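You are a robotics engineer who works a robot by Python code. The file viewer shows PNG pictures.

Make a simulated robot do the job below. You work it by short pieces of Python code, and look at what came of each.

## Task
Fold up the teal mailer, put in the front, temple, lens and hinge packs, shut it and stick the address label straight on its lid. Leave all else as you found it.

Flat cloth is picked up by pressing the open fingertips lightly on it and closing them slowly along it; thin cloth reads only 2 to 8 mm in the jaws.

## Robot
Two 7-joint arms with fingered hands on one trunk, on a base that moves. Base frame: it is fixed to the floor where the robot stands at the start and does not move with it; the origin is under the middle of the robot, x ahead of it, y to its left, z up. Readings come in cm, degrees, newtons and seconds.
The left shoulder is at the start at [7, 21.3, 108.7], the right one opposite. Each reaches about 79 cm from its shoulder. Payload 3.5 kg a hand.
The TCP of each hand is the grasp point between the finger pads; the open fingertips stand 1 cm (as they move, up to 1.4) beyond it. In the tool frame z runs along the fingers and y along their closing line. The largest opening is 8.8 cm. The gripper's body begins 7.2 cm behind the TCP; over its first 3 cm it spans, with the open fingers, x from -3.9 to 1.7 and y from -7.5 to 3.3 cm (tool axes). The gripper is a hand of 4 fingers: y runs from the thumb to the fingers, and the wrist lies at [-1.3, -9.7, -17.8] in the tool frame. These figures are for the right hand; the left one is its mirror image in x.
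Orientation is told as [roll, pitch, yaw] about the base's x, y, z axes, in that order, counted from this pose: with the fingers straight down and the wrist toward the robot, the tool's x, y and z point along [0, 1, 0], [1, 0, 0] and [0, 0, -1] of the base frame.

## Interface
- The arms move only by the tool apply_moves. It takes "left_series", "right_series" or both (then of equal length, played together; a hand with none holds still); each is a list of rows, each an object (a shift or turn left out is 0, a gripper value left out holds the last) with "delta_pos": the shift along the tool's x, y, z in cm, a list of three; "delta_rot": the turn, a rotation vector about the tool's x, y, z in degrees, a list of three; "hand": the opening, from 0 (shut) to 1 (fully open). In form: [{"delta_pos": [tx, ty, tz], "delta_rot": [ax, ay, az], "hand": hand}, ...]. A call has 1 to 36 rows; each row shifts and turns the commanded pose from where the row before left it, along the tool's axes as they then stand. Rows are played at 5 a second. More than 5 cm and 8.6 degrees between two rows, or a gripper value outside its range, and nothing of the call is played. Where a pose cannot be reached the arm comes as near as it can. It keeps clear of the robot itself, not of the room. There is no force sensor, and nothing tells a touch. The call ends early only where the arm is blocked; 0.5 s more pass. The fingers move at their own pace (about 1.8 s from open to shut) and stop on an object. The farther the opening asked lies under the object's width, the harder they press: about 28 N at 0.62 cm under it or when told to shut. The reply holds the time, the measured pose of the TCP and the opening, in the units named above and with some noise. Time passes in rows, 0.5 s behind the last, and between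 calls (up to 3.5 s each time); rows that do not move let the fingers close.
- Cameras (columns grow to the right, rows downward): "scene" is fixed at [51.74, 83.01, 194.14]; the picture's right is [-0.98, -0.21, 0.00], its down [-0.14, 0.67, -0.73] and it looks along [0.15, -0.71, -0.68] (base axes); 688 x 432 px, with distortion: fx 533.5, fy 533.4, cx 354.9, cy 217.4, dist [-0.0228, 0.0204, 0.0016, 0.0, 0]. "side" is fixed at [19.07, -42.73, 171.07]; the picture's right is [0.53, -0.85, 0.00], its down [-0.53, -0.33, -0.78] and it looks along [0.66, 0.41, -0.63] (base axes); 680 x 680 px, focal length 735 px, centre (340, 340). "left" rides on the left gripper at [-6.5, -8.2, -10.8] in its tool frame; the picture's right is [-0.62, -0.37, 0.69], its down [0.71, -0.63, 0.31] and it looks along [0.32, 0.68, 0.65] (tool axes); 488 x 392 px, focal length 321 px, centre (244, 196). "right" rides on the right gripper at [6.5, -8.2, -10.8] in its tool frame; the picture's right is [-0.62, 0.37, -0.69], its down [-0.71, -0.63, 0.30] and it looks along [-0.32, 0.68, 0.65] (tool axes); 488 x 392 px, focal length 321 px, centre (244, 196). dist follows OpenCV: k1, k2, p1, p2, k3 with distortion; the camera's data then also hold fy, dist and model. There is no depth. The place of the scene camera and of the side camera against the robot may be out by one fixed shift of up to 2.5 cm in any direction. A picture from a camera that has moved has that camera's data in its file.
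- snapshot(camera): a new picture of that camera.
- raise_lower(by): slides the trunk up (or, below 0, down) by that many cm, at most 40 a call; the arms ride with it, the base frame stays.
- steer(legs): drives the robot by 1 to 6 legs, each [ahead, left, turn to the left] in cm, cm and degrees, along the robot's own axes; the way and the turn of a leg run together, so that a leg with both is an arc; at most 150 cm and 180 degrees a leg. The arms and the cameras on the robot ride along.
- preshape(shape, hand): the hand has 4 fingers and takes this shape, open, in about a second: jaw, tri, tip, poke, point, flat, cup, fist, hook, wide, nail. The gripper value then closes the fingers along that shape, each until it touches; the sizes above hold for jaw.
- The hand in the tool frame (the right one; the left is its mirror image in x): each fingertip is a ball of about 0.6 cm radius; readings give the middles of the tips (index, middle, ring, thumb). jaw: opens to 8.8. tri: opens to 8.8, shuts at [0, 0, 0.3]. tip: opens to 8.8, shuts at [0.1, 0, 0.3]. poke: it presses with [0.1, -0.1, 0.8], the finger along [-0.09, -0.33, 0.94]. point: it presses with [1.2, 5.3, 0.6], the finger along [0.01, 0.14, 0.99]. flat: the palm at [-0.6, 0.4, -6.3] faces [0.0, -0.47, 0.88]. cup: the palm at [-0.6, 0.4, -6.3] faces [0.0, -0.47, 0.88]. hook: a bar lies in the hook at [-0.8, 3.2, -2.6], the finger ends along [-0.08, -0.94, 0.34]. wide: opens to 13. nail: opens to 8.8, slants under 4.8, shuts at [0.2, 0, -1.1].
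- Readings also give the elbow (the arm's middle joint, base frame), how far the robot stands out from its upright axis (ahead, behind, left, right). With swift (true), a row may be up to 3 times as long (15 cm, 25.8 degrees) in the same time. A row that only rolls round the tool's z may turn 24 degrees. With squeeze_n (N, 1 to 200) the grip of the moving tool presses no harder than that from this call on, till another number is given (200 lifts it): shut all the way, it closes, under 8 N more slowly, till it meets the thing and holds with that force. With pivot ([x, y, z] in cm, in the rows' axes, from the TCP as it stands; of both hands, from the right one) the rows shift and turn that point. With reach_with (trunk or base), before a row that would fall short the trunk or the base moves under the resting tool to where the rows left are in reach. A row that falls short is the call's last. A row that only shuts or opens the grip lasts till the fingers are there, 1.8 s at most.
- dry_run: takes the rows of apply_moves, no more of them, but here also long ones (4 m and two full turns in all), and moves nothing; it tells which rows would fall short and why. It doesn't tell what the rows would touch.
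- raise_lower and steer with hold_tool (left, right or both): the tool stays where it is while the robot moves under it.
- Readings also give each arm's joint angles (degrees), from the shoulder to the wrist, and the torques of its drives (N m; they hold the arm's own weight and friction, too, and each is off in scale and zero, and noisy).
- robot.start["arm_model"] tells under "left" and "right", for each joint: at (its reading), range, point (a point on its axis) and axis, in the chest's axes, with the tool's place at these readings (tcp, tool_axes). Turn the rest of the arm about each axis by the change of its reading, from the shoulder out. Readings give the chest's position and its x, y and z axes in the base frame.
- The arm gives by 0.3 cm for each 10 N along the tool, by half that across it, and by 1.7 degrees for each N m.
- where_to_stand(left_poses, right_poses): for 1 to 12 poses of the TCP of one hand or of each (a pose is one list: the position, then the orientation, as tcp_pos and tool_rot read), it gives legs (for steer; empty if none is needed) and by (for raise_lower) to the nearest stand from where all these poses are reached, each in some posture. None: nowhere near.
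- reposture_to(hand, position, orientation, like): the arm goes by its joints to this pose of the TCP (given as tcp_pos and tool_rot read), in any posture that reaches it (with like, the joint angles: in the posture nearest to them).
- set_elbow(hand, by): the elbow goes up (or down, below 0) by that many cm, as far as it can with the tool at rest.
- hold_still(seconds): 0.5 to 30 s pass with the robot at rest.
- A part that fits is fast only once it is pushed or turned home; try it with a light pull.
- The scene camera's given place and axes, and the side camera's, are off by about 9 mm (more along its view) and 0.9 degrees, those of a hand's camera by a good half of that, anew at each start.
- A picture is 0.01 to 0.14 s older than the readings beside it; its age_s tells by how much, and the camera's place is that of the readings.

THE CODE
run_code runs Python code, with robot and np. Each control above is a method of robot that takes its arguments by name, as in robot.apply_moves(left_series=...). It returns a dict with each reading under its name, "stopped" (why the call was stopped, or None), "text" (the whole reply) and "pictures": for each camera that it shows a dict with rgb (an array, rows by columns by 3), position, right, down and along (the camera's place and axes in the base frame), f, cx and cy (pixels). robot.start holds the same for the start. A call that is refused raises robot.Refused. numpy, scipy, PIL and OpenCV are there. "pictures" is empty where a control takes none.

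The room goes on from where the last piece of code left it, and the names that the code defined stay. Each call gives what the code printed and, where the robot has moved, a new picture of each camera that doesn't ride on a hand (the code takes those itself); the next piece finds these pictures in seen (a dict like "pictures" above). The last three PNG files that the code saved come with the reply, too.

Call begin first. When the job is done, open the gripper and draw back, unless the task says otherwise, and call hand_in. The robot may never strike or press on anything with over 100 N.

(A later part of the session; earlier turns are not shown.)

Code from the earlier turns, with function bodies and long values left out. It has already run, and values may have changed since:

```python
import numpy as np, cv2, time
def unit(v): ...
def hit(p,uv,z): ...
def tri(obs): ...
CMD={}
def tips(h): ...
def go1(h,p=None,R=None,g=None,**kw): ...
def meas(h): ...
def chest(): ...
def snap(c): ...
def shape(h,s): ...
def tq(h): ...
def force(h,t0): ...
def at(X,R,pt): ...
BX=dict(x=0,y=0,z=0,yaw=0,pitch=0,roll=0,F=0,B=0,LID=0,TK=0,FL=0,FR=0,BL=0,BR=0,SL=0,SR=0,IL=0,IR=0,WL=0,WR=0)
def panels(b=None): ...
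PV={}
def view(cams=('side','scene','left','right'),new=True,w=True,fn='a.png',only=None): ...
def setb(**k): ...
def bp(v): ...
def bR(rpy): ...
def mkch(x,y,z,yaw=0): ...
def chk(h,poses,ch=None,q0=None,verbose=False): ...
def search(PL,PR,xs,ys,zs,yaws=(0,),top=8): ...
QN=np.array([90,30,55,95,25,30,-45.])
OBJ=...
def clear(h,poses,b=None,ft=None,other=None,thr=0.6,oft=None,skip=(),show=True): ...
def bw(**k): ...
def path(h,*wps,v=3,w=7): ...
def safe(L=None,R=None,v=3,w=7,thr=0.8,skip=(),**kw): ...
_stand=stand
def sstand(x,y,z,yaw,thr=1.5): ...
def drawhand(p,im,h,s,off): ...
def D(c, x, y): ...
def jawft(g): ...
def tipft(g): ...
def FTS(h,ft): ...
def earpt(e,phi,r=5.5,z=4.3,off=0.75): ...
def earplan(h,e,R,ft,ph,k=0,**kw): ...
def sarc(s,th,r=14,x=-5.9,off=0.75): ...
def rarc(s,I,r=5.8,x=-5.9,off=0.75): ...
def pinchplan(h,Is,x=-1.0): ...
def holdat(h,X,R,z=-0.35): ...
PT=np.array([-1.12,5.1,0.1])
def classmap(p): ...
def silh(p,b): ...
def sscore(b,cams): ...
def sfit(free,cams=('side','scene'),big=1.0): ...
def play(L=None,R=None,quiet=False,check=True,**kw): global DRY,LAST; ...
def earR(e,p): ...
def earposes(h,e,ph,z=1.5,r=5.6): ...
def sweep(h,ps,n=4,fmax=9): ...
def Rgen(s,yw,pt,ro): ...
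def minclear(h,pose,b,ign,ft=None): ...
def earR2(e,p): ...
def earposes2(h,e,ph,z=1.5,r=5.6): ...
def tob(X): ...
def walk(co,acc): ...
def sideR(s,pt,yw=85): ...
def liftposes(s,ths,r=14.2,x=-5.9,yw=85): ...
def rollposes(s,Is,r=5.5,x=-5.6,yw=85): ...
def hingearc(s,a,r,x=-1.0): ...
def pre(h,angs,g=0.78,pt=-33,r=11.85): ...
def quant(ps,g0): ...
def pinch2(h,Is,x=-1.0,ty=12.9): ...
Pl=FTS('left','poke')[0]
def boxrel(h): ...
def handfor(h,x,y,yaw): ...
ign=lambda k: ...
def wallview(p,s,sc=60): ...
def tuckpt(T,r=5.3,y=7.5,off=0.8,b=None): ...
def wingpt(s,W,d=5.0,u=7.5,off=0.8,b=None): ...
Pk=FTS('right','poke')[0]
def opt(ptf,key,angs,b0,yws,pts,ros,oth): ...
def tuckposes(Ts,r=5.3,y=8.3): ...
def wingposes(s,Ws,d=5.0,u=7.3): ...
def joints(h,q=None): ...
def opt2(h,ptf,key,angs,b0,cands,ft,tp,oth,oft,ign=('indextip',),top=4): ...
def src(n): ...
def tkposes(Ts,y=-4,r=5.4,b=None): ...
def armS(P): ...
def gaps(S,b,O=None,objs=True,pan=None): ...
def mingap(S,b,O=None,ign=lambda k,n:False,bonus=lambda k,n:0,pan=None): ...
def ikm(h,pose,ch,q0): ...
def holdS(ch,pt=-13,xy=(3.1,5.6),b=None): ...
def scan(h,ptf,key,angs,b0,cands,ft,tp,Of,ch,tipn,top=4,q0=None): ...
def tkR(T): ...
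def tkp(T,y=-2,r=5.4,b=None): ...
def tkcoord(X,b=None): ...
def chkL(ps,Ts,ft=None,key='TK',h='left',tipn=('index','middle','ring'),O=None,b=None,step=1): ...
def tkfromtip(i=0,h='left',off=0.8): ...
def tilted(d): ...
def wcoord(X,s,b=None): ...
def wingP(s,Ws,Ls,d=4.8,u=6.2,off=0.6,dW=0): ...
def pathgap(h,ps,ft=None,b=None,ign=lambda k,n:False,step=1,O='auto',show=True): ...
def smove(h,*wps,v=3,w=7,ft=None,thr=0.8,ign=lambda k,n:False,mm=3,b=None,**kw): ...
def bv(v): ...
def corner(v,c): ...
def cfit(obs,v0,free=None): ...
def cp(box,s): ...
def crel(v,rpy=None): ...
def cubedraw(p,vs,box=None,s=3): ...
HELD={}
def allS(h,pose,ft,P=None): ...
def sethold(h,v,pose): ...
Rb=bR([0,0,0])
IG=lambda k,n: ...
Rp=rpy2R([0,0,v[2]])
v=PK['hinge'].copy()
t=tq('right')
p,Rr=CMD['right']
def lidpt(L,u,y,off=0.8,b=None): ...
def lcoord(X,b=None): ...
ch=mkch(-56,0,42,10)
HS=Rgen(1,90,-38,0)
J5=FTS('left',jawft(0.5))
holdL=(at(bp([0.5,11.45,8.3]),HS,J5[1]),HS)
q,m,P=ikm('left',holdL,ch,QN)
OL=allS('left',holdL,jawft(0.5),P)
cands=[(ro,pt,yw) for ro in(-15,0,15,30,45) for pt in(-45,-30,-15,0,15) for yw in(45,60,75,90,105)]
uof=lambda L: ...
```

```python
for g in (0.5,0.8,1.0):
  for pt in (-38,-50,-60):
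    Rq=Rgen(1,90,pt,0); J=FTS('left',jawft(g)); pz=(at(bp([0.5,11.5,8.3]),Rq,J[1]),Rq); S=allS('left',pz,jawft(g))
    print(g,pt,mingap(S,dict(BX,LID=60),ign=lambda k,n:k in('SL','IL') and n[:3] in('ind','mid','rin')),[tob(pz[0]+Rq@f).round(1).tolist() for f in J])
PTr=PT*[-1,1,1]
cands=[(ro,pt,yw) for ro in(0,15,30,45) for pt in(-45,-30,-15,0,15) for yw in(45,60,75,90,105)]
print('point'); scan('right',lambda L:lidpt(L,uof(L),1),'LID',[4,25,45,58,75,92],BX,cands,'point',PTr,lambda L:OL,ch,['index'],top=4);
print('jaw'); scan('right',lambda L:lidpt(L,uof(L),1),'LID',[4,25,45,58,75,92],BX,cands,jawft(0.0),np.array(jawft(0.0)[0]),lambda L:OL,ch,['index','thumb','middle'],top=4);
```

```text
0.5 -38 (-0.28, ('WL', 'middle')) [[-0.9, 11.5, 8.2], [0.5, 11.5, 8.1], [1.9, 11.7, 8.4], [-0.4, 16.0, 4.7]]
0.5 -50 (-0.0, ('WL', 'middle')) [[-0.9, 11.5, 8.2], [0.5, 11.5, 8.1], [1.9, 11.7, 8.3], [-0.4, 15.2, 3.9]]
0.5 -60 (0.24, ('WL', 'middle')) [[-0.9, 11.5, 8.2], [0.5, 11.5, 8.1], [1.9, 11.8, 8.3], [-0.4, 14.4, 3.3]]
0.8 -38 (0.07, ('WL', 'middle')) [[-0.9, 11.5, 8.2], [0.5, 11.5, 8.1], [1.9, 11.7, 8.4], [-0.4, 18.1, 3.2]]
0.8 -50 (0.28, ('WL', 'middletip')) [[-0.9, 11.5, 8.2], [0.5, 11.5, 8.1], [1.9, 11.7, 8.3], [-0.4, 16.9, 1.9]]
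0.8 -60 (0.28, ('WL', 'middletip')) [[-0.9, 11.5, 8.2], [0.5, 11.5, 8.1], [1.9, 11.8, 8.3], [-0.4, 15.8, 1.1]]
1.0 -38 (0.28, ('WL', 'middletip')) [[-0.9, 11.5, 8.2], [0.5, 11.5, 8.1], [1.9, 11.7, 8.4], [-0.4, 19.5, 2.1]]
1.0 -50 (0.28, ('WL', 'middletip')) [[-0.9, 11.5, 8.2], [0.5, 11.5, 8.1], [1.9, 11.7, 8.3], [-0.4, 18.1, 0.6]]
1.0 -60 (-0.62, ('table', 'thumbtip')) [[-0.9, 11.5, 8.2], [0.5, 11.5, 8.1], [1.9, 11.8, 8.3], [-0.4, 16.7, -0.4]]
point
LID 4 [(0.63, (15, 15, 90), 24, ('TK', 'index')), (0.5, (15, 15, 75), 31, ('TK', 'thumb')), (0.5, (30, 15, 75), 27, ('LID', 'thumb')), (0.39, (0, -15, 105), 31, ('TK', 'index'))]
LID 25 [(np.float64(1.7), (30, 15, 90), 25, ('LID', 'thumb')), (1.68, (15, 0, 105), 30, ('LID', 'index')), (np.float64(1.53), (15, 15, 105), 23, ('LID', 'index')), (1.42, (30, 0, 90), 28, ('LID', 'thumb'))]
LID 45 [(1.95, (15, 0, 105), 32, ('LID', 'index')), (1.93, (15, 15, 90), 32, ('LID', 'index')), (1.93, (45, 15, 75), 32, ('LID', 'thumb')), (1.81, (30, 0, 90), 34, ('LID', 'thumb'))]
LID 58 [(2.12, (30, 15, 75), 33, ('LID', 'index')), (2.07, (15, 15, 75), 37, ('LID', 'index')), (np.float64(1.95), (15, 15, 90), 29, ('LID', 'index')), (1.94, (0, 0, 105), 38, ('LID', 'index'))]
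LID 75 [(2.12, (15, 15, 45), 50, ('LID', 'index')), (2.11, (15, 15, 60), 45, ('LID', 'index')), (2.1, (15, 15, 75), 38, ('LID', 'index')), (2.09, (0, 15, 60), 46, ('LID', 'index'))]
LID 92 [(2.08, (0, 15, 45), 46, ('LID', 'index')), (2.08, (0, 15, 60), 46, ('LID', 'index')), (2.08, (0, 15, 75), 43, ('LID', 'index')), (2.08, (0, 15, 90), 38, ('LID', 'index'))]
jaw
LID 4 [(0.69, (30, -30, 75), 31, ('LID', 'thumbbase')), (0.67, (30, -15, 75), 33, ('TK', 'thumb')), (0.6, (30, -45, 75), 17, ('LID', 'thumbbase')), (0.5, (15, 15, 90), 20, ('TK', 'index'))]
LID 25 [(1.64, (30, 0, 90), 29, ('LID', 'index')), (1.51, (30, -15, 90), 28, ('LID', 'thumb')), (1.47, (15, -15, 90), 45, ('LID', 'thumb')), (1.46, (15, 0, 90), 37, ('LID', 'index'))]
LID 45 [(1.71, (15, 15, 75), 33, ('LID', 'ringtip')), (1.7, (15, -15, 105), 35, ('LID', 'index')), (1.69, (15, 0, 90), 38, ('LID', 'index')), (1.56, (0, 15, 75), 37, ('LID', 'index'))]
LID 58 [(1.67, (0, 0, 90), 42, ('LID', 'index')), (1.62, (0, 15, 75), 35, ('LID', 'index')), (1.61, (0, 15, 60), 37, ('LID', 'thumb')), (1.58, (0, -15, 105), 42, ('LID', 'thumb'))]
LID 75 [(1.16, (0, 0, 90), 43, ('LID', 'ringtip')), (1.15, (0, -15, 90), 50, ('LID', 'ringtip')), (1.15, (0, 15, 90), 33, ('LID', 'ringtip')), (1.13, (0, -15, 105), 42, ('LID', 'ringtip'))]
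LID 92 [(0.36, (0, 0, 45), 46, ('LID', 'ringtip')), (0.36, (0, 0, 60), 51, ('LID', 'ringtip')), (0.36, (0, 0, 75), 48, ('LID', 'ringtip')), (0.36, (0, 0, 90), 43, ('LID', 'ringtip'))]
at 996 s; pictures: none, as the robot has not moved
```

```python
HS=Rgen(1,90,-45,0); J9=FTS('left',jawft(0.9))
holdL=(at(bp([0.5,11.5,8.3]),HS,J9[1]),HS)
q,m,P=ikm('left',holdL,ch,QN); OL=allS('left',holdL,jawft(0.9),P); print('left hold margin',m,q.round(0))
uof=lambda L:np.interp(L,[4,25,45,58,92],[13,11.5,8.5,5.5,5.5])
cands=[(ro,pt,yw) for ro in(15,30,45,60) for pt in(-30,-15,0,15,30) for yw in(45,60,75,90,105)]
print('point'); scan('right',lambda L:lidpt(L,uof(L),0),'LID',[4,14],BX,cands,'point',PTr,lambda L:OL,ch,['index'],top=6);
print('jaw'); scan('right',lambda L:lidpt(L,uof(L),0),'LID',[4,25,45,58,75,92],BX,cands,jawft(0.7),np.array(jawft(0.7)[0]),lambda L:OL,ch,['index','middle','ring'],top=6);
```

```text
left hold margin 50.139644896019234 [  61.   34.   69.   55.  -26.  -65. -107.]
point
LID 4 [(0.92, (30, 30, 60), 26, ('TK', 'indextip')), (0.91, (30, 30, 45), 33, ('TK', 'indextip')), (0.83, (15, 30, 45), 28, ('TK', 'index')), (0.77, (15, 30, 60), 23, ('TK', 'index')), (0.77, (30, 15, 75), 28, ('LID', 'thumb')), (0.67, (15, 30, 75), 19, ('TK', 'index'))]
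LID 14 [(1.35, (30, 30, 75), 22, ('LID', 'thumbtip')), (np.float64(1.11), (15, 30, 90), 17, ('TK', 'index')), (1.02, (30, 30, 60), 28, ('TK', 'thumb')), (np.float64(1.01), (15, 0, 105), 15, ('TK', 'index')), (1.0, (15, 30, 75), 21, ('TK', 'thumbtip')), (0.99, (15, 15, 105), 22, ('TK', 'index'))]
jaw
LID 4 [(1.0, (15, 30, 60), 21, ('TK', 'indextip')), (1.0, (30, 30, 60), 24, ('TK', 'indextip')), (0.89, (15, 30, 45), 25, ('TK', 'thumbtip')), (0.85, (15, 30, 75), 17, ('TK', 'index')), (0.78, (30, 30, 45), 30, ('TK', 'thumbtip')), (0.67, (45, 30, 45), 35, ('TK', 'thumbtip'))]
LID 25 [(1.45, (15, -15, 105), 28, ('LID', 'thumbtip')), (1.4, (15, 0, 105), 32, ('TK', 'index')), (1.28, (15, 15, 105), 24, ('LID', 'index')), (1.24, (15, 15, 90), 30, ('LID', 'thumbtip')), (np.float64(1.17), (15, 30, 90), 18, ('LID', 'index')), (1.17, (30, 15, 90), 26, ('LID', 'thumbtip'))]
LID 45 [(1.73, (15, 0, 105), 33, ('LID', 'index')), (1.7, (15, 15, 90), 32, ('LID', 'thumbtip')), (np.float64(1.64), (15, 30, 75), 25, ('LID', 'thumbtip')), (1.6, (30, 15, 90), 26, ('LID', 'thumbtip')), (1.54, (15, 15, 105), 25, ('LID', 'index')), (np.float64(1.53), (30, 30, 75), 23, ('LID', 'thumbtip'))]
LID 58 [(1.81, (15, 15, 90), 30, ('LID', 'index')), (np.float64(1.58), (30, 15, 90), 24, ('LID', 'middle')), (1.53, (15, 30, 60), 28, ('LID', 'thumbtip')), (np.float64(1.51), (15, 15, 105), 23, ('LID', 'index')), (np.float64(1.49), (15, 30, 75), 22, ('LID', 'index')), (1.41, (30, 30, 60), 28, ('LID', 'thumbtip'))]
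LID 75 [(1.67, (15, 15, 90), 31, ('LID', 'middle')), (np.float64(1.56), (15, 15, 105), 23, ('LID', 'middle')), (1.49, (15, 30, 45), 34, ('LID', 'middle')), (1.49, (15, 30, 60), 29, ('LID', 'middle')), (1.46, (15, 15, 75), 38, ('LID', 'thumbtip')), (1.45, (15, 30, 75), 24, ('LID', 'middle'))]
LID 92 [(1.22, (15, 15, 45), 49, ('LID', 'middle')), (1.22, (15, 15, 60), 44, ('LID', 'middle')), (1.22, (15, 15, 75), 38, ('LID', 'middle')), (1.22, (15, 15, 90), 31, ('LID', 'middle')), (1.22, (15, 15, 105), 23, ('LID', 'middle')), (0.93, (15, 30, 45), 34, ('LID', 'middle'))]
at 996 s; pictures: none, as the robot has not moved
```

```python
def RA(L):
    Ls=[-8,4,14,25,45,58,75,92]
    return bR([np.interp(L,Ls,[28,28,30,30,20,20,12,5]),np.interp(L,Ls,[25,25,25,15,15,12,10,5]),np.interp(L,Ls,[62,62,72,88,88,80,70,70])])
def poseA(L,u=None,y=0,off=0.7,b=None):
    Rq=RA(L); return (at(lidpt(L,uof(L) if u is None else u,y,off=off,b=b),Rq,PTr),Rq)
def OA(L,ch):
    pz=poseA(L); q,m,P=ikm('right',pz,ch,QN); return allS('right',pz,'point',P)
cands=[(ro,pt,yw) for ro in(-15,0,15,30) for pt in(-70,-55,-40,-25) for yw in(-75,-60,-45,-30,-15)]
for L,Ts in ((57,[80,108]),(70,[108])):
    b0=dict(BX,LID=L); O_=OA(L,ch)
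    for nm,ft,tp in (('point','point',PT),('poke','poke',Pl)):
        print(nm,L); scan('left',lambda T:tuckpt(T,r=4.8 if L<60 else 3.3,y=0,b=b0),'TK',Ts,b0,cands,ft,tp,lambda T:O_,ch,['index'],top=5);
```

```text
point 57
TK 80 [(np.float64(1.26), (30, -25, -75), 19, ('TK', 'thumb')), (np.float64(1.1), (15, -25, -60), 16, ('TK', 'ring')), (np.float64(1.07), (-15, -55, -15), 16, ('TK', 'ring')), (np.float64(1.06), (-15, -25, -30), 16, ('TK', 'ring')), (np.float64(1.05), (0, -25, -15), 16, ('TK', 'index'))]
TK 108 [(1.52, (-15, -40, -30), 29, ('TK', 'ring')), (np.float64(1.41), (-15, -25, -30), 21, ('TK', 'index')), (np.float64(1.4), (-15, -55, -15), 21, ('F', 'ring')), (np.float64(1.39), (0, -25, -45), 21, ('TK', 'ring')), (np.float64(1.34), (-15, -40, -15), 20, ('TK', 'index'))]
poke 57
TK 80 [(1.56, (15, -25, -75), 24, ('TK', 'thumb')), (np.float64(1.52), (0, -40, -45), 23, ('TK', 'ring')), (1.51, (15, -40, -60), 23, ('TK', 'thumb')), (np.float64(1.42), (30, -25, -45), 21, ('TK', 'index')), (np.float64(1.4), (15, -25, -30), 21, ('TK', 'index'))]
TK 108 [(np.float64(1.34), (-15, -70, -15), 20, ('TK', 'ring')), (np.float64(1.13), (0, -70, -30), 17, ('TK', 'ring')), (1.1, (15, -40, -30), 18, ('TK', 'middle')), (1.04, (30, -55, -75), 22, ('TK', 'ring')), (1.03, (30, -70, -75), 26, ('TK', 'ring'))]
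point 70
TK 108 [(np.float64(1.49), (15, -25, -45), 22, ('TK', 'index')), (np.float64(1.48), (30, -25, -45), 22, ('TK', 'index')), (1.47, (0, -25, -15), 22, ('TK', 'index')), (np.float64(1.45), (-15, -40, -15), 22, ('TK', 'index')), (np.float64(1.44), (15, -25, -30), 22, ('TK', 'index'))]
poke 70
TK 108 [(0.99, (0, -70, -30), 18, ('TK', 'ring')), (0.95, (15, -70, -45), 16, ('F', 'thumb')), (0.94, (-15, -70, -15), 22, ('TK', 'ring')), (0.82, (30, -70, -60), 14, ('F', 'thumb')), (0.75, (30, -40, -45), 13, ('LID', 'middle'))]
at 996 s; pictures: none, as the robot has not moved
```

```python
def poseB(L,T,r,rpy,y=0,off=0.7,b=None):
    Rq=bR(rpy); return (at(tuckpt(T,r=r,y=y,off=off,b=dict(b or BX,LID=L)),Rq,PT),Rq)
stg=[(57,80,4.8),(57,95,4.8),(57,110,4.8),(64,110,4.6),(71,108,3.2)]
OAs={L:OA(L,ch) for L in (57,64,71)}
out=[]
for ro in (-15,0,15):
  for pt in (-55,-45,-35,-25):
    for yw in (-60,-45,-30):
      gs=[mingap(allS('left',poseB(L,T,r,(ro,pt,yw)),'point'),dict(BX,LID=L,TK=T),OAs[L],ign=lambda k,n:k=='TK' and n=='indextip',bonus=lambda k,n:0.9 if (k=='TK' and n=='index') else 0) for L,T,r in stg]
      g=min(gs,key=lambda t:t[0]); out.append((g[0],(ro,pt,yw),g[1]))
out.sort(key=lambda t:-t[0]); print(out[:10])
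rB=out[0][1]
PLc=[holdL]+[poseB(L,T,r,rB) for L,T,r in stg[::2]]
PRc=[poseA(L) for L in (4,25,45,58,92)]
search(PLc,PRc,[-62,-58,-54],[-6,2,10],[36,44],[0,10,20],top=8)
```

```text
[(1.71, (15, -45, -30), ('TK', 'index')), (1.58, (15, -35, -30), ('TK', 'index')), (1.53, (15, -35, -45), ('TK', 'index')), (1.51, (15, -55, -30), ('F', 'middle')), (1.44, (0, -35, -30), ('TK', 'index')), (1.43, (15, -25, -30), ('TK', 'index')), (1.41, (15, -25, -45), ('TK', 'index')), (1.38, (0, -45, -30), ('F', 'ring')), (1.37, (15, -45, -45), ('TK', 'middle')), (1.29, (0, -25, -30), ('TK', 'index'))]
[-1.9, -1.9, 36.1, -58.0, 10.0, 44.0, 20.0]
[-2.1, -2.1, 37.0, -58.0, 2.0, 44.0, 20.0]
[-2.7, -2.7, 17.3, -62.0, 10.0, 36.0, 20.0]
[-3.3, -3.3, -2.3, -62.0, -6.0, 36.0, 20.0]
[-3.7, -3.7, 15.6, -62.0, 2.0, 36.0, 20.0]
[-3.9, -3.9, 21.1, -62.0, 10.0, 44.0, 20.0]
[-3.9, -3.9, -3.2, -58.0, -6.0, 44.0, 10.0]
[-4.0, -1.2, -4.0, -62.0, 10.0, 44.0, 10.0]
at 996 s; pictures: none, as the robot has not moved
```

```python
ch=mkch(-58,2,44,20)
chk('left',PLc,ch,QN,verbose=True); chk('right',PRc,ch,QN,verbose=True)
for rb in [(15,-45,-30),(15,-35,-45),(15,-25,-45),(0,-35,-30),(15,-35,-30),(0,-25,-30)]:
    for st in [(-58,2,44,20),(-58,-6,40,20),(-58,-12,40,20)]:
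        print(rb,st,round(chk('left',[poseB(L,T,r,rb) for L,T,r in stg[::2]],mkch(*st),QN),1),round(chk('left',[holdL],mkch(*st),QN),1),round(chk('right',PRc,mkch(*st),QN),1))
```

```text
l [-9.3 17.8  5.1] q [  58.    3.   77.   14.    0.  -83. -124.] score -1.0 elbow [-35.  32.  28.] wrist [-11.  37.  11.]
  l [-17.7   4.3   9.2] q [  33.    9.   69.   99.  -75.   32. -171.] score -2.1 elbow [-46.  31.  19.] wrist [-37.   8.  15.]
  l [-15.8   4.6   7.7] q [  34.    8.   70.   93.  -71.   31. -166.] score 6.2 elbow [-45.  31.  19.] wrist [-35.   8.  13.]
  l [-16.4   4.5   5.8] q [  31.    8.   70.   89.  -70.   28. -164.] score 7.7 elbow [-46.  31.  18.] wrist [-36.   8.  11.]
  r [ 0.7 -0.6 21.8] q [112.  21.  25.  56.  19. -68. -60.] score 44.1 elbow [-16. -15.  52.] wrist [ 9. -6. 40.]
  r [-1.1 -1.2 18.8] q [105.  20.  21.  52.   1. -78. -72.] score 37.0 elbow [-15. -15.  49.] wrist [ 9. -6. 36.]
  r [-2.5 -1.4 14.8] q [110.  22.  19.  68.   4. -59. -81.] score 45.1 elbow [-16. -16.  51.] wrist [ 5. -6. 33.]
  r [-2.1 -1.4 11.5] q [104.  27.  25.  67.   6. -53. -80.] score 50.0 elbow [-15. -18.  48.] wrist [ 5. -8. 29.]
  r [-4.3 -1.8  8.2] q [107.  40.  29.  92.   7. -19. -88.] score 52.4 elbow [-17. -25.  49.] wrist [ -3. -10.  27.]
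(15, -45, -30) (-58, 2, 44, 20) -7.0 -1.0 37.0
(15, -45, -30) (-58, -6, 40, 20) 6.4 -1.2 32.0
(15, -45, -30) (-58, -12, 40, 20) 8.0 -4.4 11.4
(15, -35, -45) (-58, 2, 44, 20) 25.7 -1.0 37.0
(15, -35, -45) (-58, -6, 40, 20) 22.0 -1.2 32.0
(15, -35, -45) (-58, -12, 40, 20) 21.6 -4.4 11.4
(15, -25, -45) (-58, 2, 44, 20) 28.5 -1.0 37.0
(15, -25, -45) (-58, -6, 40, 20) 18.0 -1.2 32.0
(15, -25, -45) (-58, -12, 40, 20) 17.5 -4.4 11.4
(0, -35, -30) (-58, 2, 44, 20) 30.3 -1.0 37.0
(0, -35, -30) (-58, -6, 40, 20) 21.2 -1.2 32.0
(0, -35, -30) (-58, -12, 40, 20) 20.3 -4.4 11.4
(15, -35, -30) (-58, 2, 44, 20) 3.2 -1.0 37.0
(15, -35, -30) (-58, -6, 40, 20) 6.4 -1.2 32.0
(15, -35, -30) (-58, -12, 40, 20) 10.7 -4.4 11.4
(0, -25, -30) (-58, 2, 44, 20) 28.3 -1.0 37.0
(0, -25, -30) (-58, -6, 40, 20) 17.4 -1.2 32.0
(0, -25, -30) (-58, -12, 40, 20) 16.6 -4.4 11.4
at 996 s; pictures: none, as the robot has not moved
```

```python
rB=(12,-35,-45)
PLc=[holdL]+[poseB(L,T,r,rB) for L,T,r in stg[::2]]
search(PLc,PRc,[-58,-55,-52],[-2,5,12],[38,43],[5,10,15],top=8)
```

```text
[24.8, 24.8, 28.9, -58.0, -2.0, 43.0, 15.0]
[24.4, 24.4, 30.7, -58.0, 12.0, 43.0, 15.0]
[23.4, 23.4, 31.7, -58.0, 5.0, 43.0, 15.0]
[23.4, 23.4, 28.5, -58.0, 5.0, 38.0, 15.0]
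[20.3, 20.3, 27.3, -58.0, 12.0, 38.0, 15.0]
[17.3, 17.3, 26.5, -58.0, -2.0, 38.0, 15.0]
[16.5, 16.5, 24.8, -58.0, 12.0, 43.0, 10.0]
[16.3, 16.3, 34.3, -55.0, -2.0, 43.0, 15.0]
at 996 s; pictures: none, as the robot has not moved
```

```python
_stand(-57.5,5,42,14,hold_tool='right')
shape('right','point')
HS=Rgen(1,90,-45,0); J9=FTS('left',jawft(0.9))
def hl(y,z): return (at(bp([0.5,y,z]),HS,J9[1]),HS,0.9)
smove('left',hl(24,16),hl(13.5,11),hl(11.7,9.6),thr=0.4,ft=jawft(0.9))
e=poseA(-4,u=12.8)
p,Rr=CMD['right']
smove('right',([-4,-18,28],bR([10,0,60])),(e[0]+bv([1,-4,8]),e[1]),(e[0]+bv([0.5,0,3]),e[1]),e,thr=0.8)
view()
print([tob(x).round(2) for x in tips('left')], lcoord(tips('right')[0]))
```

```text
chest [-57.46   5.09  42.39]
L pos [-15.32  50.14  16.43] rpy [ 0.  -0.3 -5.3] err [0. 0. 0.] 0.0deg w 5.05 q [127.  65.  34. 104.  29.   2. -73.]
R pos [ -9.15 -20.49  15.66] rpy [  0.1 -10.2  53.9] err [0. 0. 0.] 0.0deg w 6.97 q [ 135.  102.   40.  113.   46.  -11. -115.]
left gap (1.43, ('WL', 'ring'), 17) of 18 margin 41
L pos [-9.42 17.49  6.49] rpy [ -0.2 -44.9 -81.3] err [-0.12 -0.48  0.04] 0.3deg w 8.06 q [ 64.  23.  62.  51. -34. -59. -97.]
right gap (0.51, ('shelf', 'wrist'), 10) of 16 margin 21
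[(10, (0.51, ('shelf', 'wrist')))]
Traceback (most recent call last):
  File "code212", line 8, in <module>
    smove('right',([-4,-18,28],bR([10,0,60])),(e[0]+bv([1,-4,8]),e[1]),(e[0]+bv([0.5,0,3]),e[1]),e,thr=0.8)
    ~~~~~^^^^^^^^^^^^^^^^^^^^^^^^^^^^^^^^^^^^^^^^^^^^^^^^^^^^^^^^^^^^^^^^^^^^^^^^^^^^^^^^^^^^^^^^^^^^^^^^^^
  File "code166", line 15, in smove
    print([(i,x) for i,x in enumerate(L) if x[0]<thr]); raise RuntimeError('not clear, nothing moved')
                                                        ^^^^^^^^^^^^^^^^^^^^^^^^^^^^^^^^^^^^^^^^^^^^^^
RuntimeError: not clear, nothing moved
at 1006 s; pictures: scene, side
```

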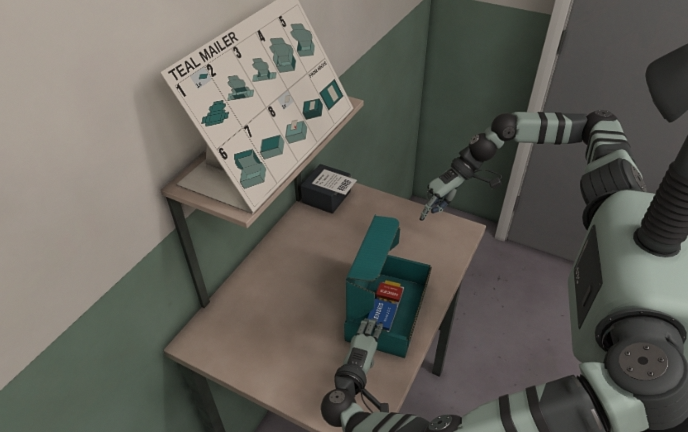

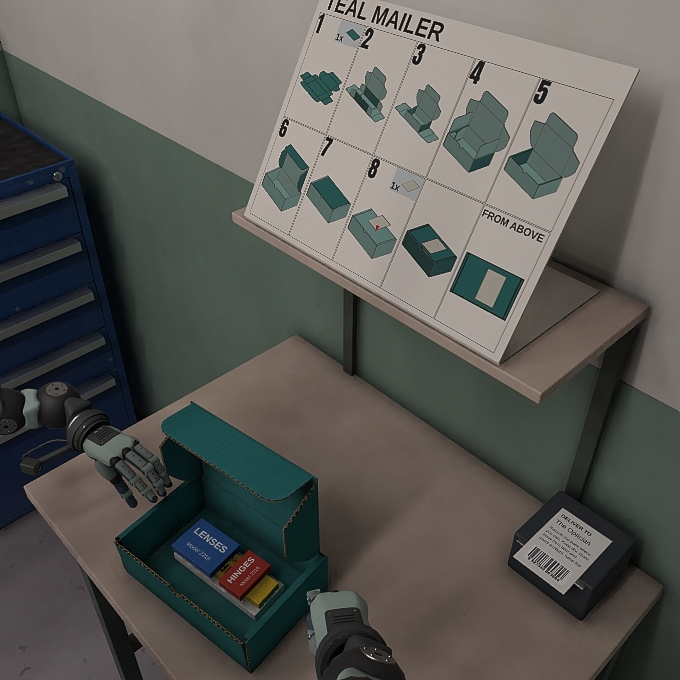

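```python
Ps,Pc=snap('side'),snap('scene')
print('shelf corners',tri([(Ps,(233,213)),(Pc,(247,222))]),tri([(Ps,(541,395)),(Pc,(363,99))]))
cands=[(ro,pt,yw) for ro in(10,20,30) for pt in(15,22,30) for yw in(30,40,50,60)]
out=[]
for rpy in cands:
    Rq=bR(rpy); ok=[]
    for L,Lb in ((-1,3.75),(6,6)):
        pz=(at(lidpt(L,13,0,off=0.7),Rq,PTr),Rq); q,m,P=ikm('right',pz,chest(),QN)
        g=mingap(allS('right',pz,'point',P),dict(BX,LID=Lb),ign=lambda k,n:k in('LID','TK') and n=='indextip',bonus=lambda k,n:0.5 if n=='index' else (-2.5 if k=='shelf' else 0))
        ok.append((g[0],g[1],round(m),P[5].round(0)))
    out.append((min(o[0] for o in ok),rpy,ok))
out.sort(key=lambda t:-t[0])
for o in out[:6]: print(o)
```

```text
shelf corners (array([14.84, 24.06, 39.94]), [0.02, 0.02]) (array([ 14.82, -25.34,  40.08]), [0.12, 0.12])
(1.22, (30, 30, 60), [(1.7, ('LID', 'thumb'), 33, array([11., -5., 40.])), (1.22, ('LID', 'thumbtip'), 36, array([ 9., -5., 40.]))])
(1.17, (20, 30, 60), [(1.64, ('TK', 'thumb'), 32, array([ 9., -3., 41.])), (1.17, ('LID', 'index'), 34, array([ 7., -3., 41.]))])
(1.12, (20, 30, 50), [(1.49, ('TK', 'thumb'), 36, array([ 7., -4., 41.])), (1.12, ('LID', 'thumbtip'), 38, array([ 6., -4., 41.]))])
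(1.12, (30, 30, 50), [(1.51, ('LID', 'thumb'), 38, array([ 9., -6., 40.])), (1.12, ('LID', 'thumbtip'), 40, array([ 7., -6., 40.]))])
(1.08, (10, 30, 40), [(1.29, ('LID', 'thumbtip'), 37, array([ 4., -2., 42.])), (1.08, ('TK', 'thumbtip'), 39, array([ 2., -2., 42.]))])
(1.08, (10, 30, 50), [(1.36, ('TK', 'thumbtip'), 34, array([ 5., -2., 42.])), (1.08, ('LID', 'index'), 37, array([ 3., -2., 42.]))])
at 1006 s; pictures: none, as the robot has not moved
```

```python
OBJ['shelf']=([14.5,-26.5,37],[37,25.5,80])
def RA(L):
    Ls=[-8,4,14,25,35,45,58,75,92]
    return bR([np.interp(L,Ls,[15,15,20,25,25,20,20,12,5]),np.interp(L,Ls,[30,30,30,26,20,15,12,10,5]),np.interp(L,Ls,[50,50,60,72,82,86,80,70,70])])
uof=lambda L:np.interp(L,[4,14,25,45,58,92],[13,13,12.3,9,5.3,5.3])
OL=allS('left',holdL,jawft(0.9),joints('left')); q=QN
for L in (-1,4,9,14,20,25,30,35,45,52,58,70,80,92):
    pz=poseA(L); q,m,P=ikm('right',pz,chest(),q); S=allS('right',pz,'point',P); bb=dict(BX,LID=max(L,3.75))
    print(L,round(m),mingap(S,bb,OL,ign=lambda k,n:k in('LID','TK') and n=='indextip',bonus=lambda k,n:0.5 if n=='index' else 0),mingap(S,bb,ign=lambda k,n:k!='shelf'))
```

```text
-1 35 (1.44, ('LID', 'thumbtip')) (4.2, ('shelf', 'wrist'))
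4 36 (1.08, ('TK', 'thumbtip')) (5.32, ('shelf', 'wrist'))
9 36 (1.2, ('TK', 'thumbtip')) (5.23, ('shelf', 'wrist'))
14 36 (1.29, ('LID', 'index')) (5.11, ('shelf', 'wrist'))
20 37 (1.31, ('LID', 'thumbtip')) (5.02, ('shelf', 'wrist'))
25 38 (1.41, ('LID', 'index')) (4.75, ('shelf', 'wrist'))
30 38 (1.39, ('TK', 'thumb')) (4.76, ('shelf', 'wrist'))
35 39 (1.47, ('LID', 'index')) (4.58, ('shelf', 'wrist'))
45 42 (1.5, ('LID', 'index')) (6.2, ('shelf', 'wrist'))
52 44 (1.56, ('LID', 'index')) (7.06, ('shelf', 'wrist'))
58 45 (1.59, ('LID', 'index')) (7.79, ('shelf', 'wrist'))
70 51 (1.62, ('LID', 'index')) (9, None)
80 56 (1.62, ('LID', 'index')) (9, None)
92 54 (1.61, ('LID', 'index')) (9, None)
at 1006 s; pictures: none, as the robot has not moved
```

```python
e=poseA(-2.5,u=12.9)
smove('right',([-6,-16,28],bR([5,10,50])),(e[0]+bv([-1.5,-4,7.5]),e[1]),(e[0]+bv([0.2,0,4]),e[1]),e,thr=0.9)
print([tob(x).round(2) for x in tips('left')])
tl=np.array([tob(x) for x in tips('left')]); dy=11.5-tl[:2,1].mean(); print(dy)
p,Rr=CMD['left']; t0L=tq('left')
go1('left',p+bv([0,dy,-1.0]),Rr,v=0.5,quiet=True); print(force('left',t0L),[tob(x).round(2) for x in tips('left')])
for dz in (0.4,0.3):
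    p,Rr=CMD['left']; go1('left',p+[0,0,-dz],Rr,v=0.3,quiet=True); print(force('left',t0L),[tob(x).round(2) for x in tips('left')])
view(); print(lcoord(tips('right')[0]))
```

```text
right gap (1.46, ('LID', 'thumb'), 13) of 14 margin 22
R pos [ 1.58  0.07 22.34] rpy [15.3 30.  59. ] err [ 0.18 -0.05  0.09] 0.3deg w 0.0 q [111.  13.  42.  49.  59. -56. -83.]
[array([-1.04, 11.37,  9.38]), array([ 0.4 , 11.36,  9.37]), array([ 1.77, 11.59,  9.69]), array([-0.63, 18.  ,  2.98])]
0.1327027934413465
[ 0.16  0.03 -0.45] [array([-1.04, 11.52,  8.42]), array([ 0.4 , 11.51,  8.41]), array([ 1.77, 11.74,  8.73]), array([-0.62, 18.15,  2.02])]
[ 0.67 -0.9  -0.02] [array([-0.81, 11.58,  7.86]), array([ 0.63, 11.57,  7.85]), array([ 2.  , 11.79,  8.17]), array([-0.37, 18.2 ,  1.46])]
[ 0.25 -0.48  2.96] [array([-0.83, 11.46,  7.91]), array([ 0.5 , 11.44,  7.91]), array([ 1.98, 11.67,  8.05]), array([-0.39, 18.06,  1.32])]
[12.9   0.15  2.47]
at 1012 s; pictures: scene, side, a.png
```

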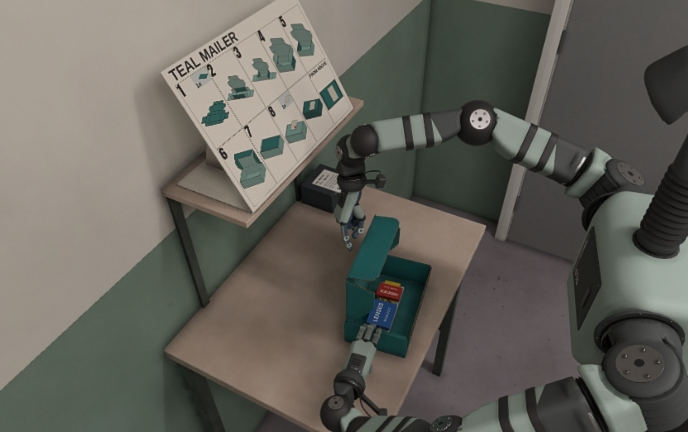

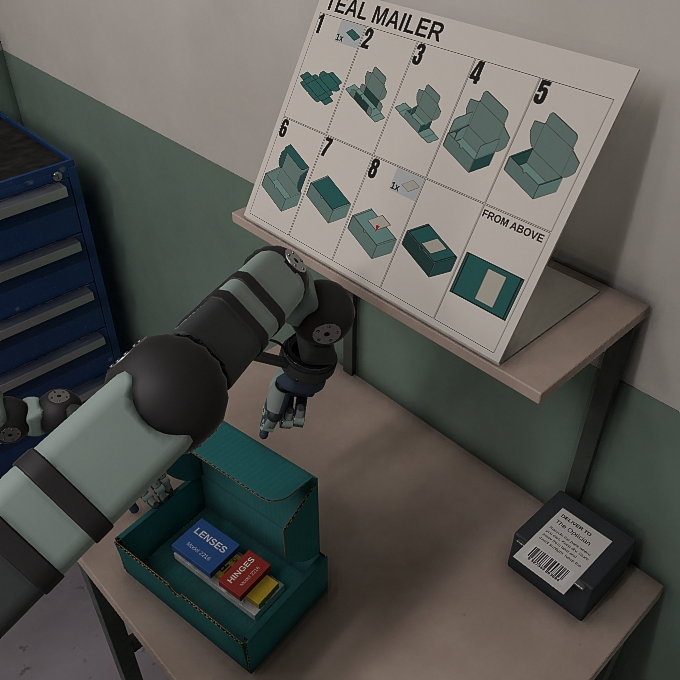

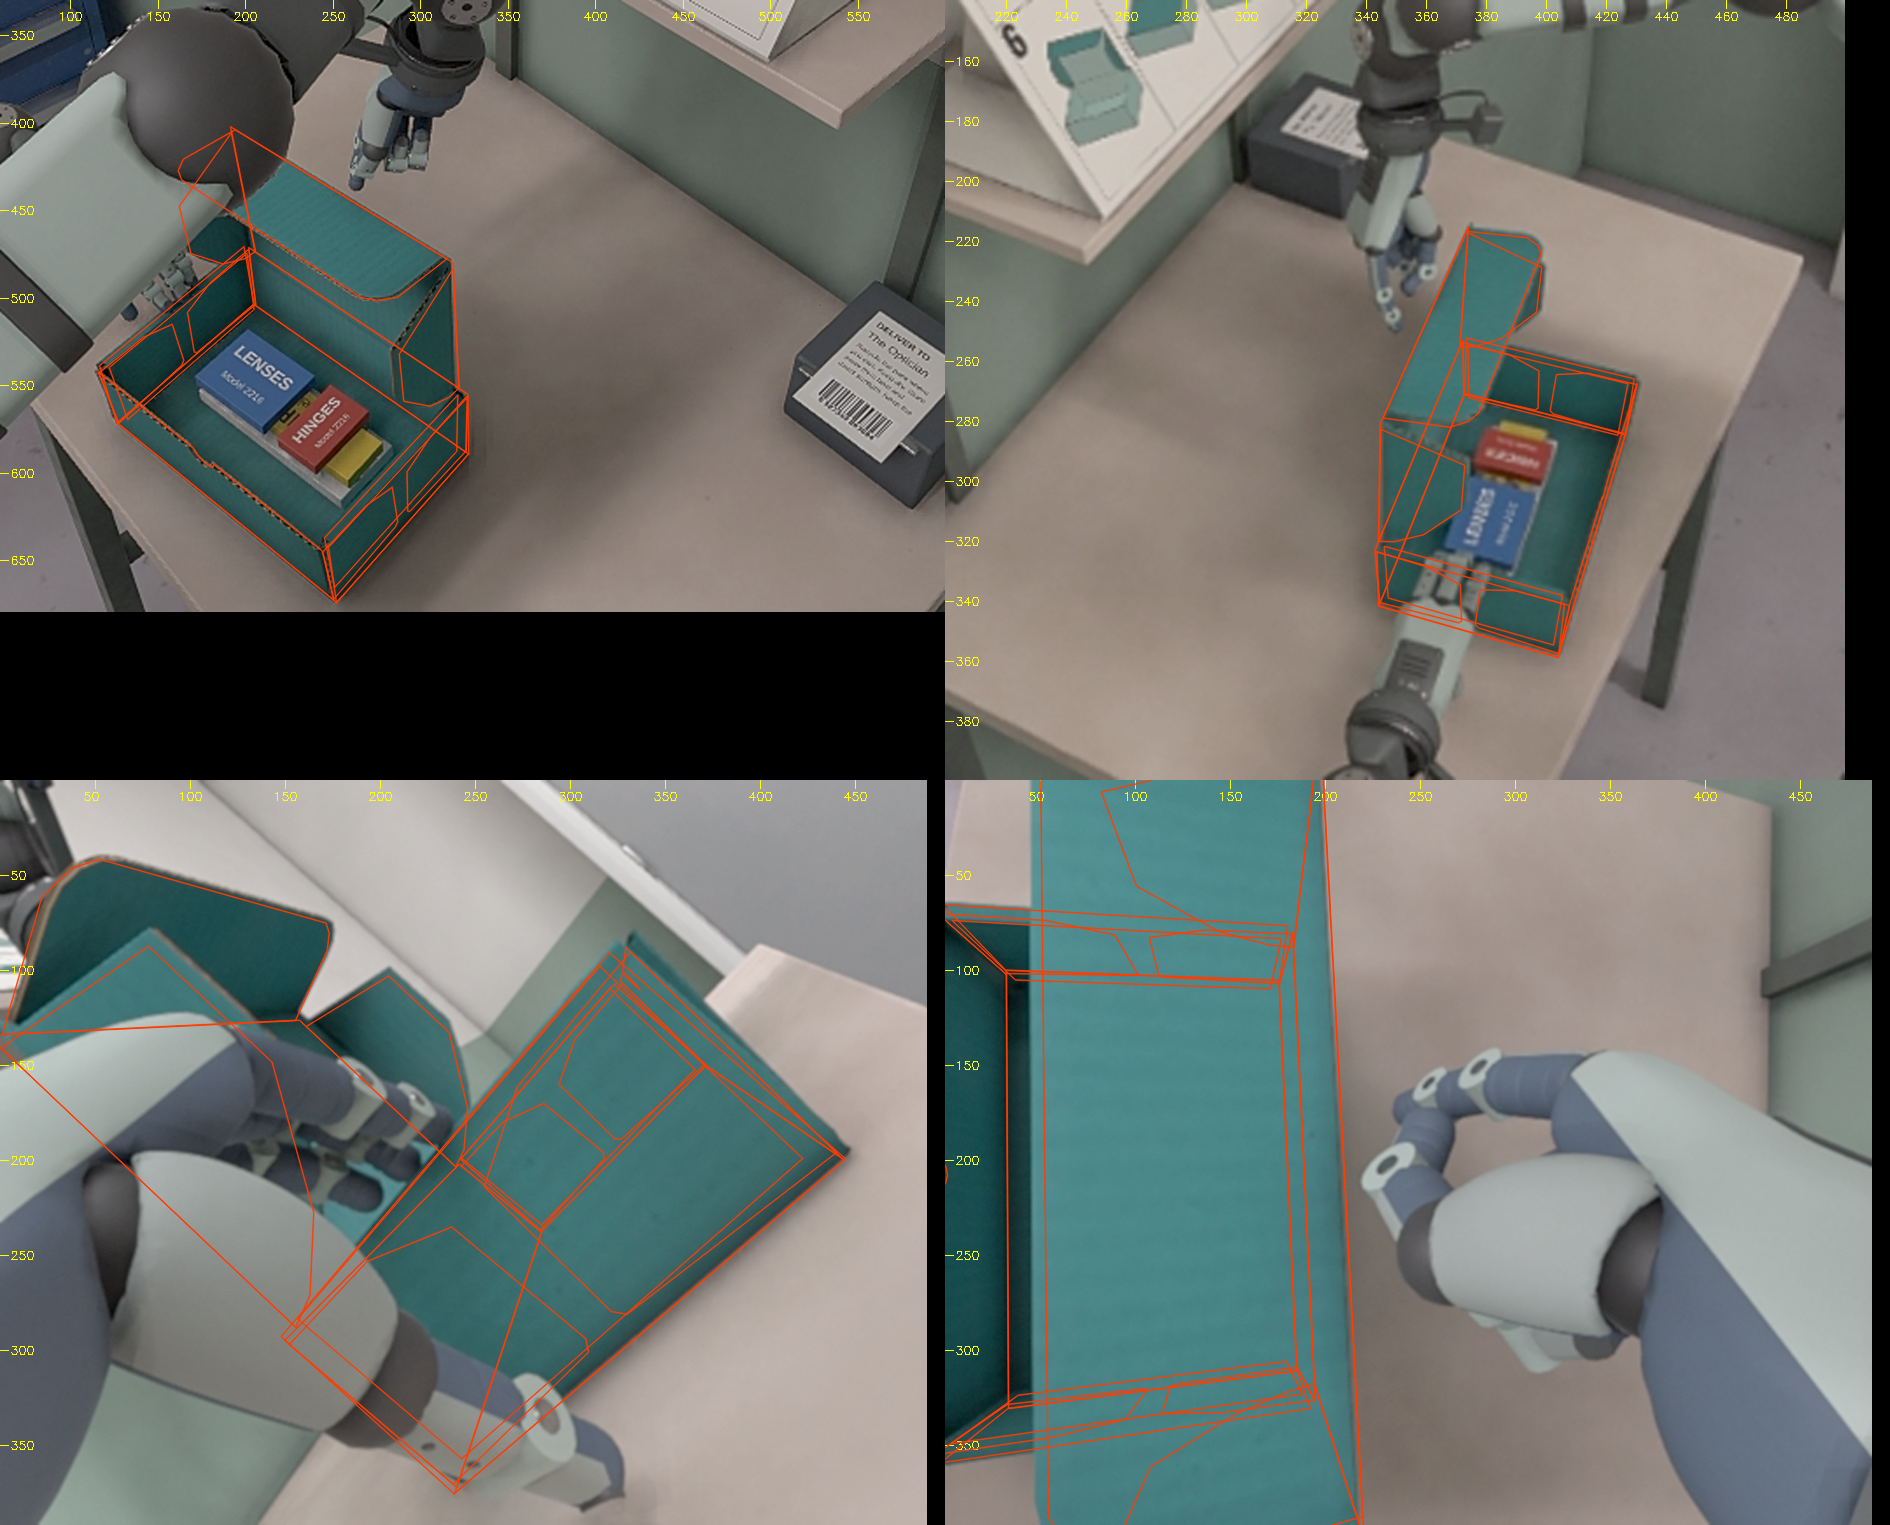

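```python
p,Rr=CMD['left']; go1('left',p+[0,0,-0.45],Rr,v=0.25,quiet=True); print(force('left',t0L),[tob(x).round(2) for x in tips('left')])
Ls=np.arange(0,31,2.5)
sweep('right',[poseA(L) for L in Ls],n=5)
setb(LID=29); view(); sfit(['x','y','yaw','LID'],cams=('side','scene','left')); view(new=False); print(lcoord(tips('right')[0]),force('left',t0L))
```

```text
[-1.09 -0.93  7.59] [array([-0.87, 11.6 ,  7.75]), array([ 0.53, 11.55,  7.76]), array([ 1.98, 11.81,  7.75]), array([-0.37, 18.18,  0.99])]
5 err [-0.1   0.13  0.08] 0.1 F [ 2.31 -0.41 -1.49] | 10 err [0.18 0.03 0.01] 0.3 F [ 2.44 -1.09  1.59] | 15 err [0.06 0.01 0.09] 0.5 F [3.82 0.52 0.93] | 
{'x': -6.75, 'y': 2.91, 'yaw': 8.8, 'LID': 27.15}
[11.51  0.32  0.55] [-0.9  -2.   11.66]
at 1018 s; pictures: scene, side, a.png
```

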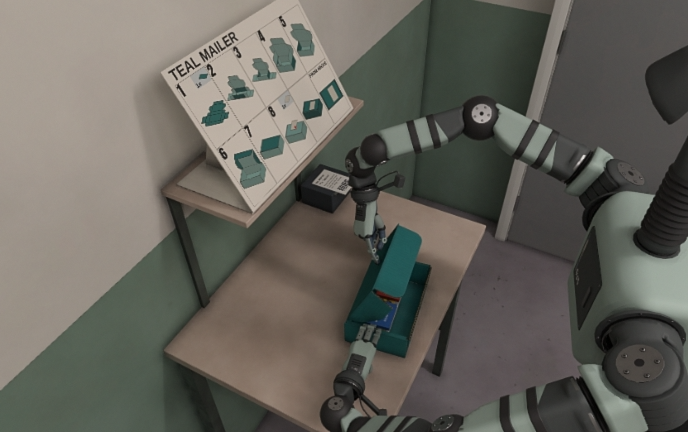

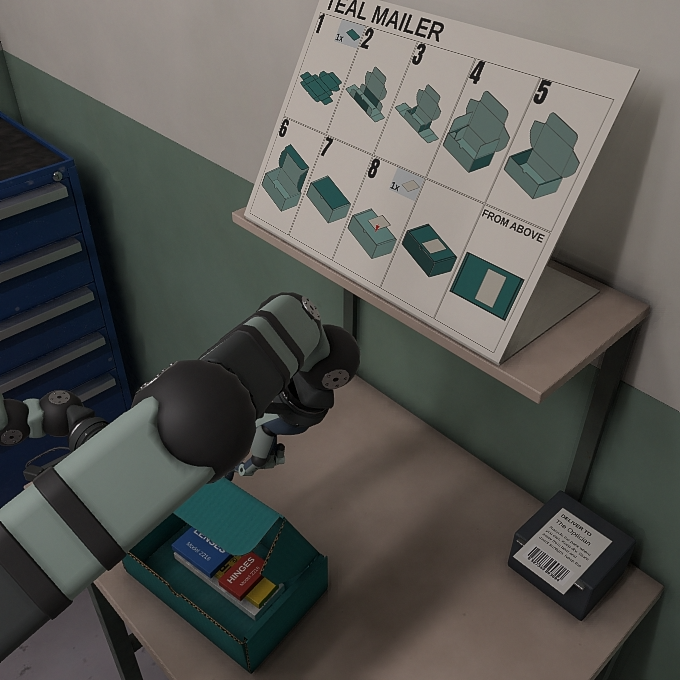

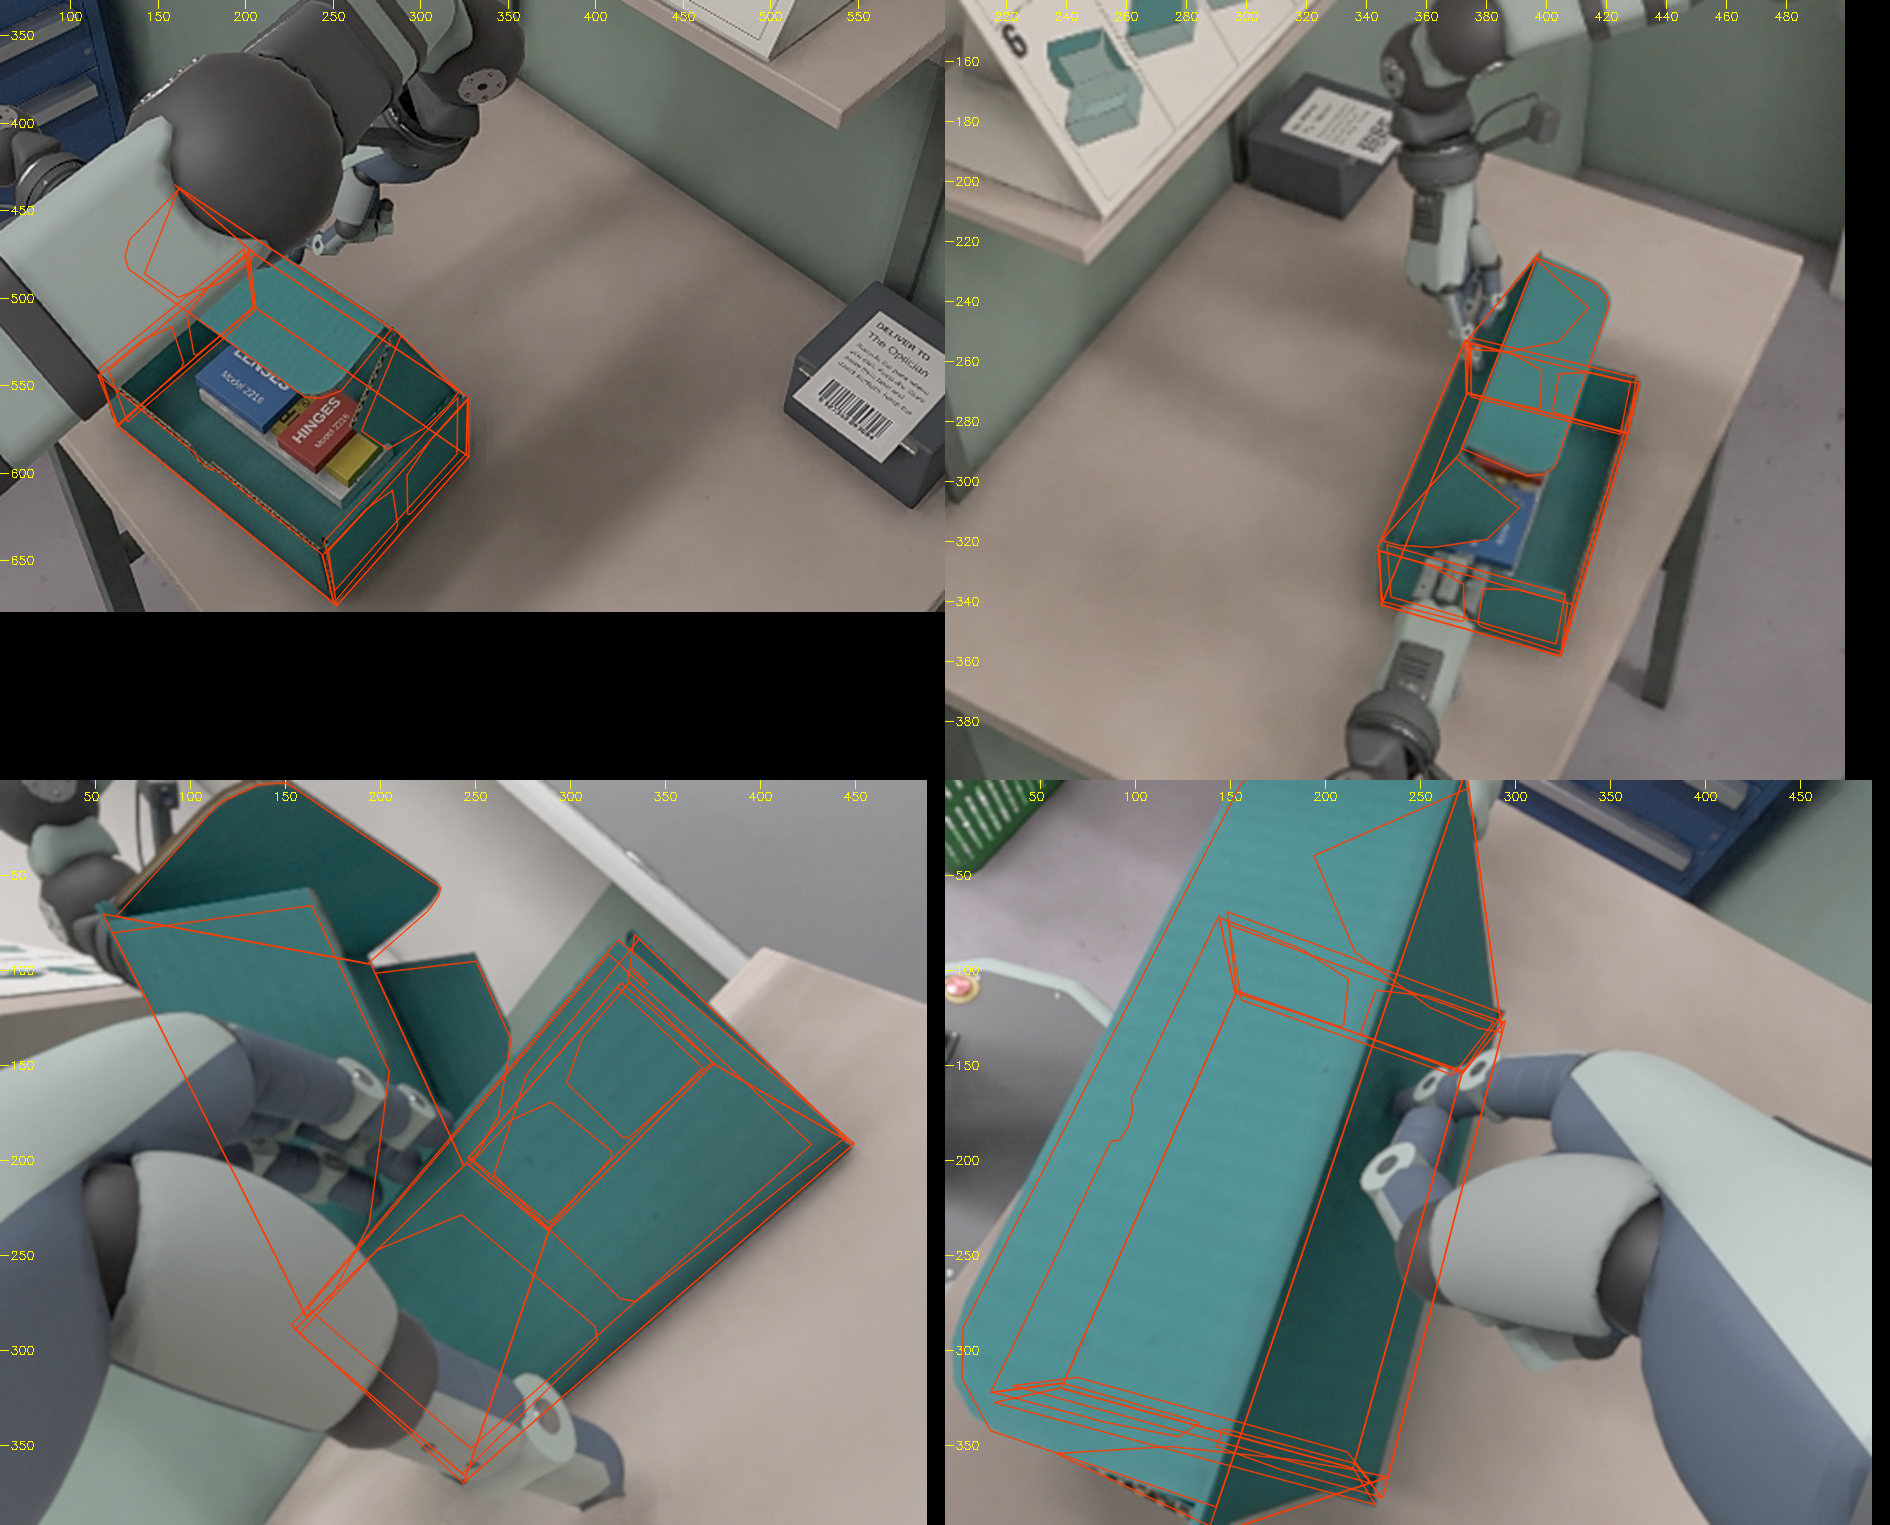

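```python
print('crate',hit(PV['right'],(25,30),-70),hit(PV['right'],(25,30),-82))
setb(x=-6.65,y=3.05)
Ls=np.arange(32,57,2.)
sweep('right',[poseA(L,off=0.6) for L in Ls],n=5)
setb(LID=54); view(); sfit(['x','y','yaw','LID'],cams=('side','scene','left')); view(new=False); print(lcoord(tips('right')[0]),force('left',t0L))
```

```text
crate [-92.35  53.31 -70.  ] [-102.52   59.87  -82.  ]
5 err [0.19 0.01 0.2 ] 0.4 F [-0.71 -1.74  2.43] | 10 err [ 0.13 -0.09  0.12] 0.4 F [-0.35 -3.11  3.25] | 15 err [ 0.16 -0.01  0.21] 0.3 F [ 0.62 -0.74  3.18] | 
{'x': -6.8, 'y': 2.96, 'yaw': 8.88, 'LID': 50.9}
[5.84 0.34 0.63] [-0.17 -1.21 10.9 ]
at 1022 s; pictures: scene, side, a.png
```

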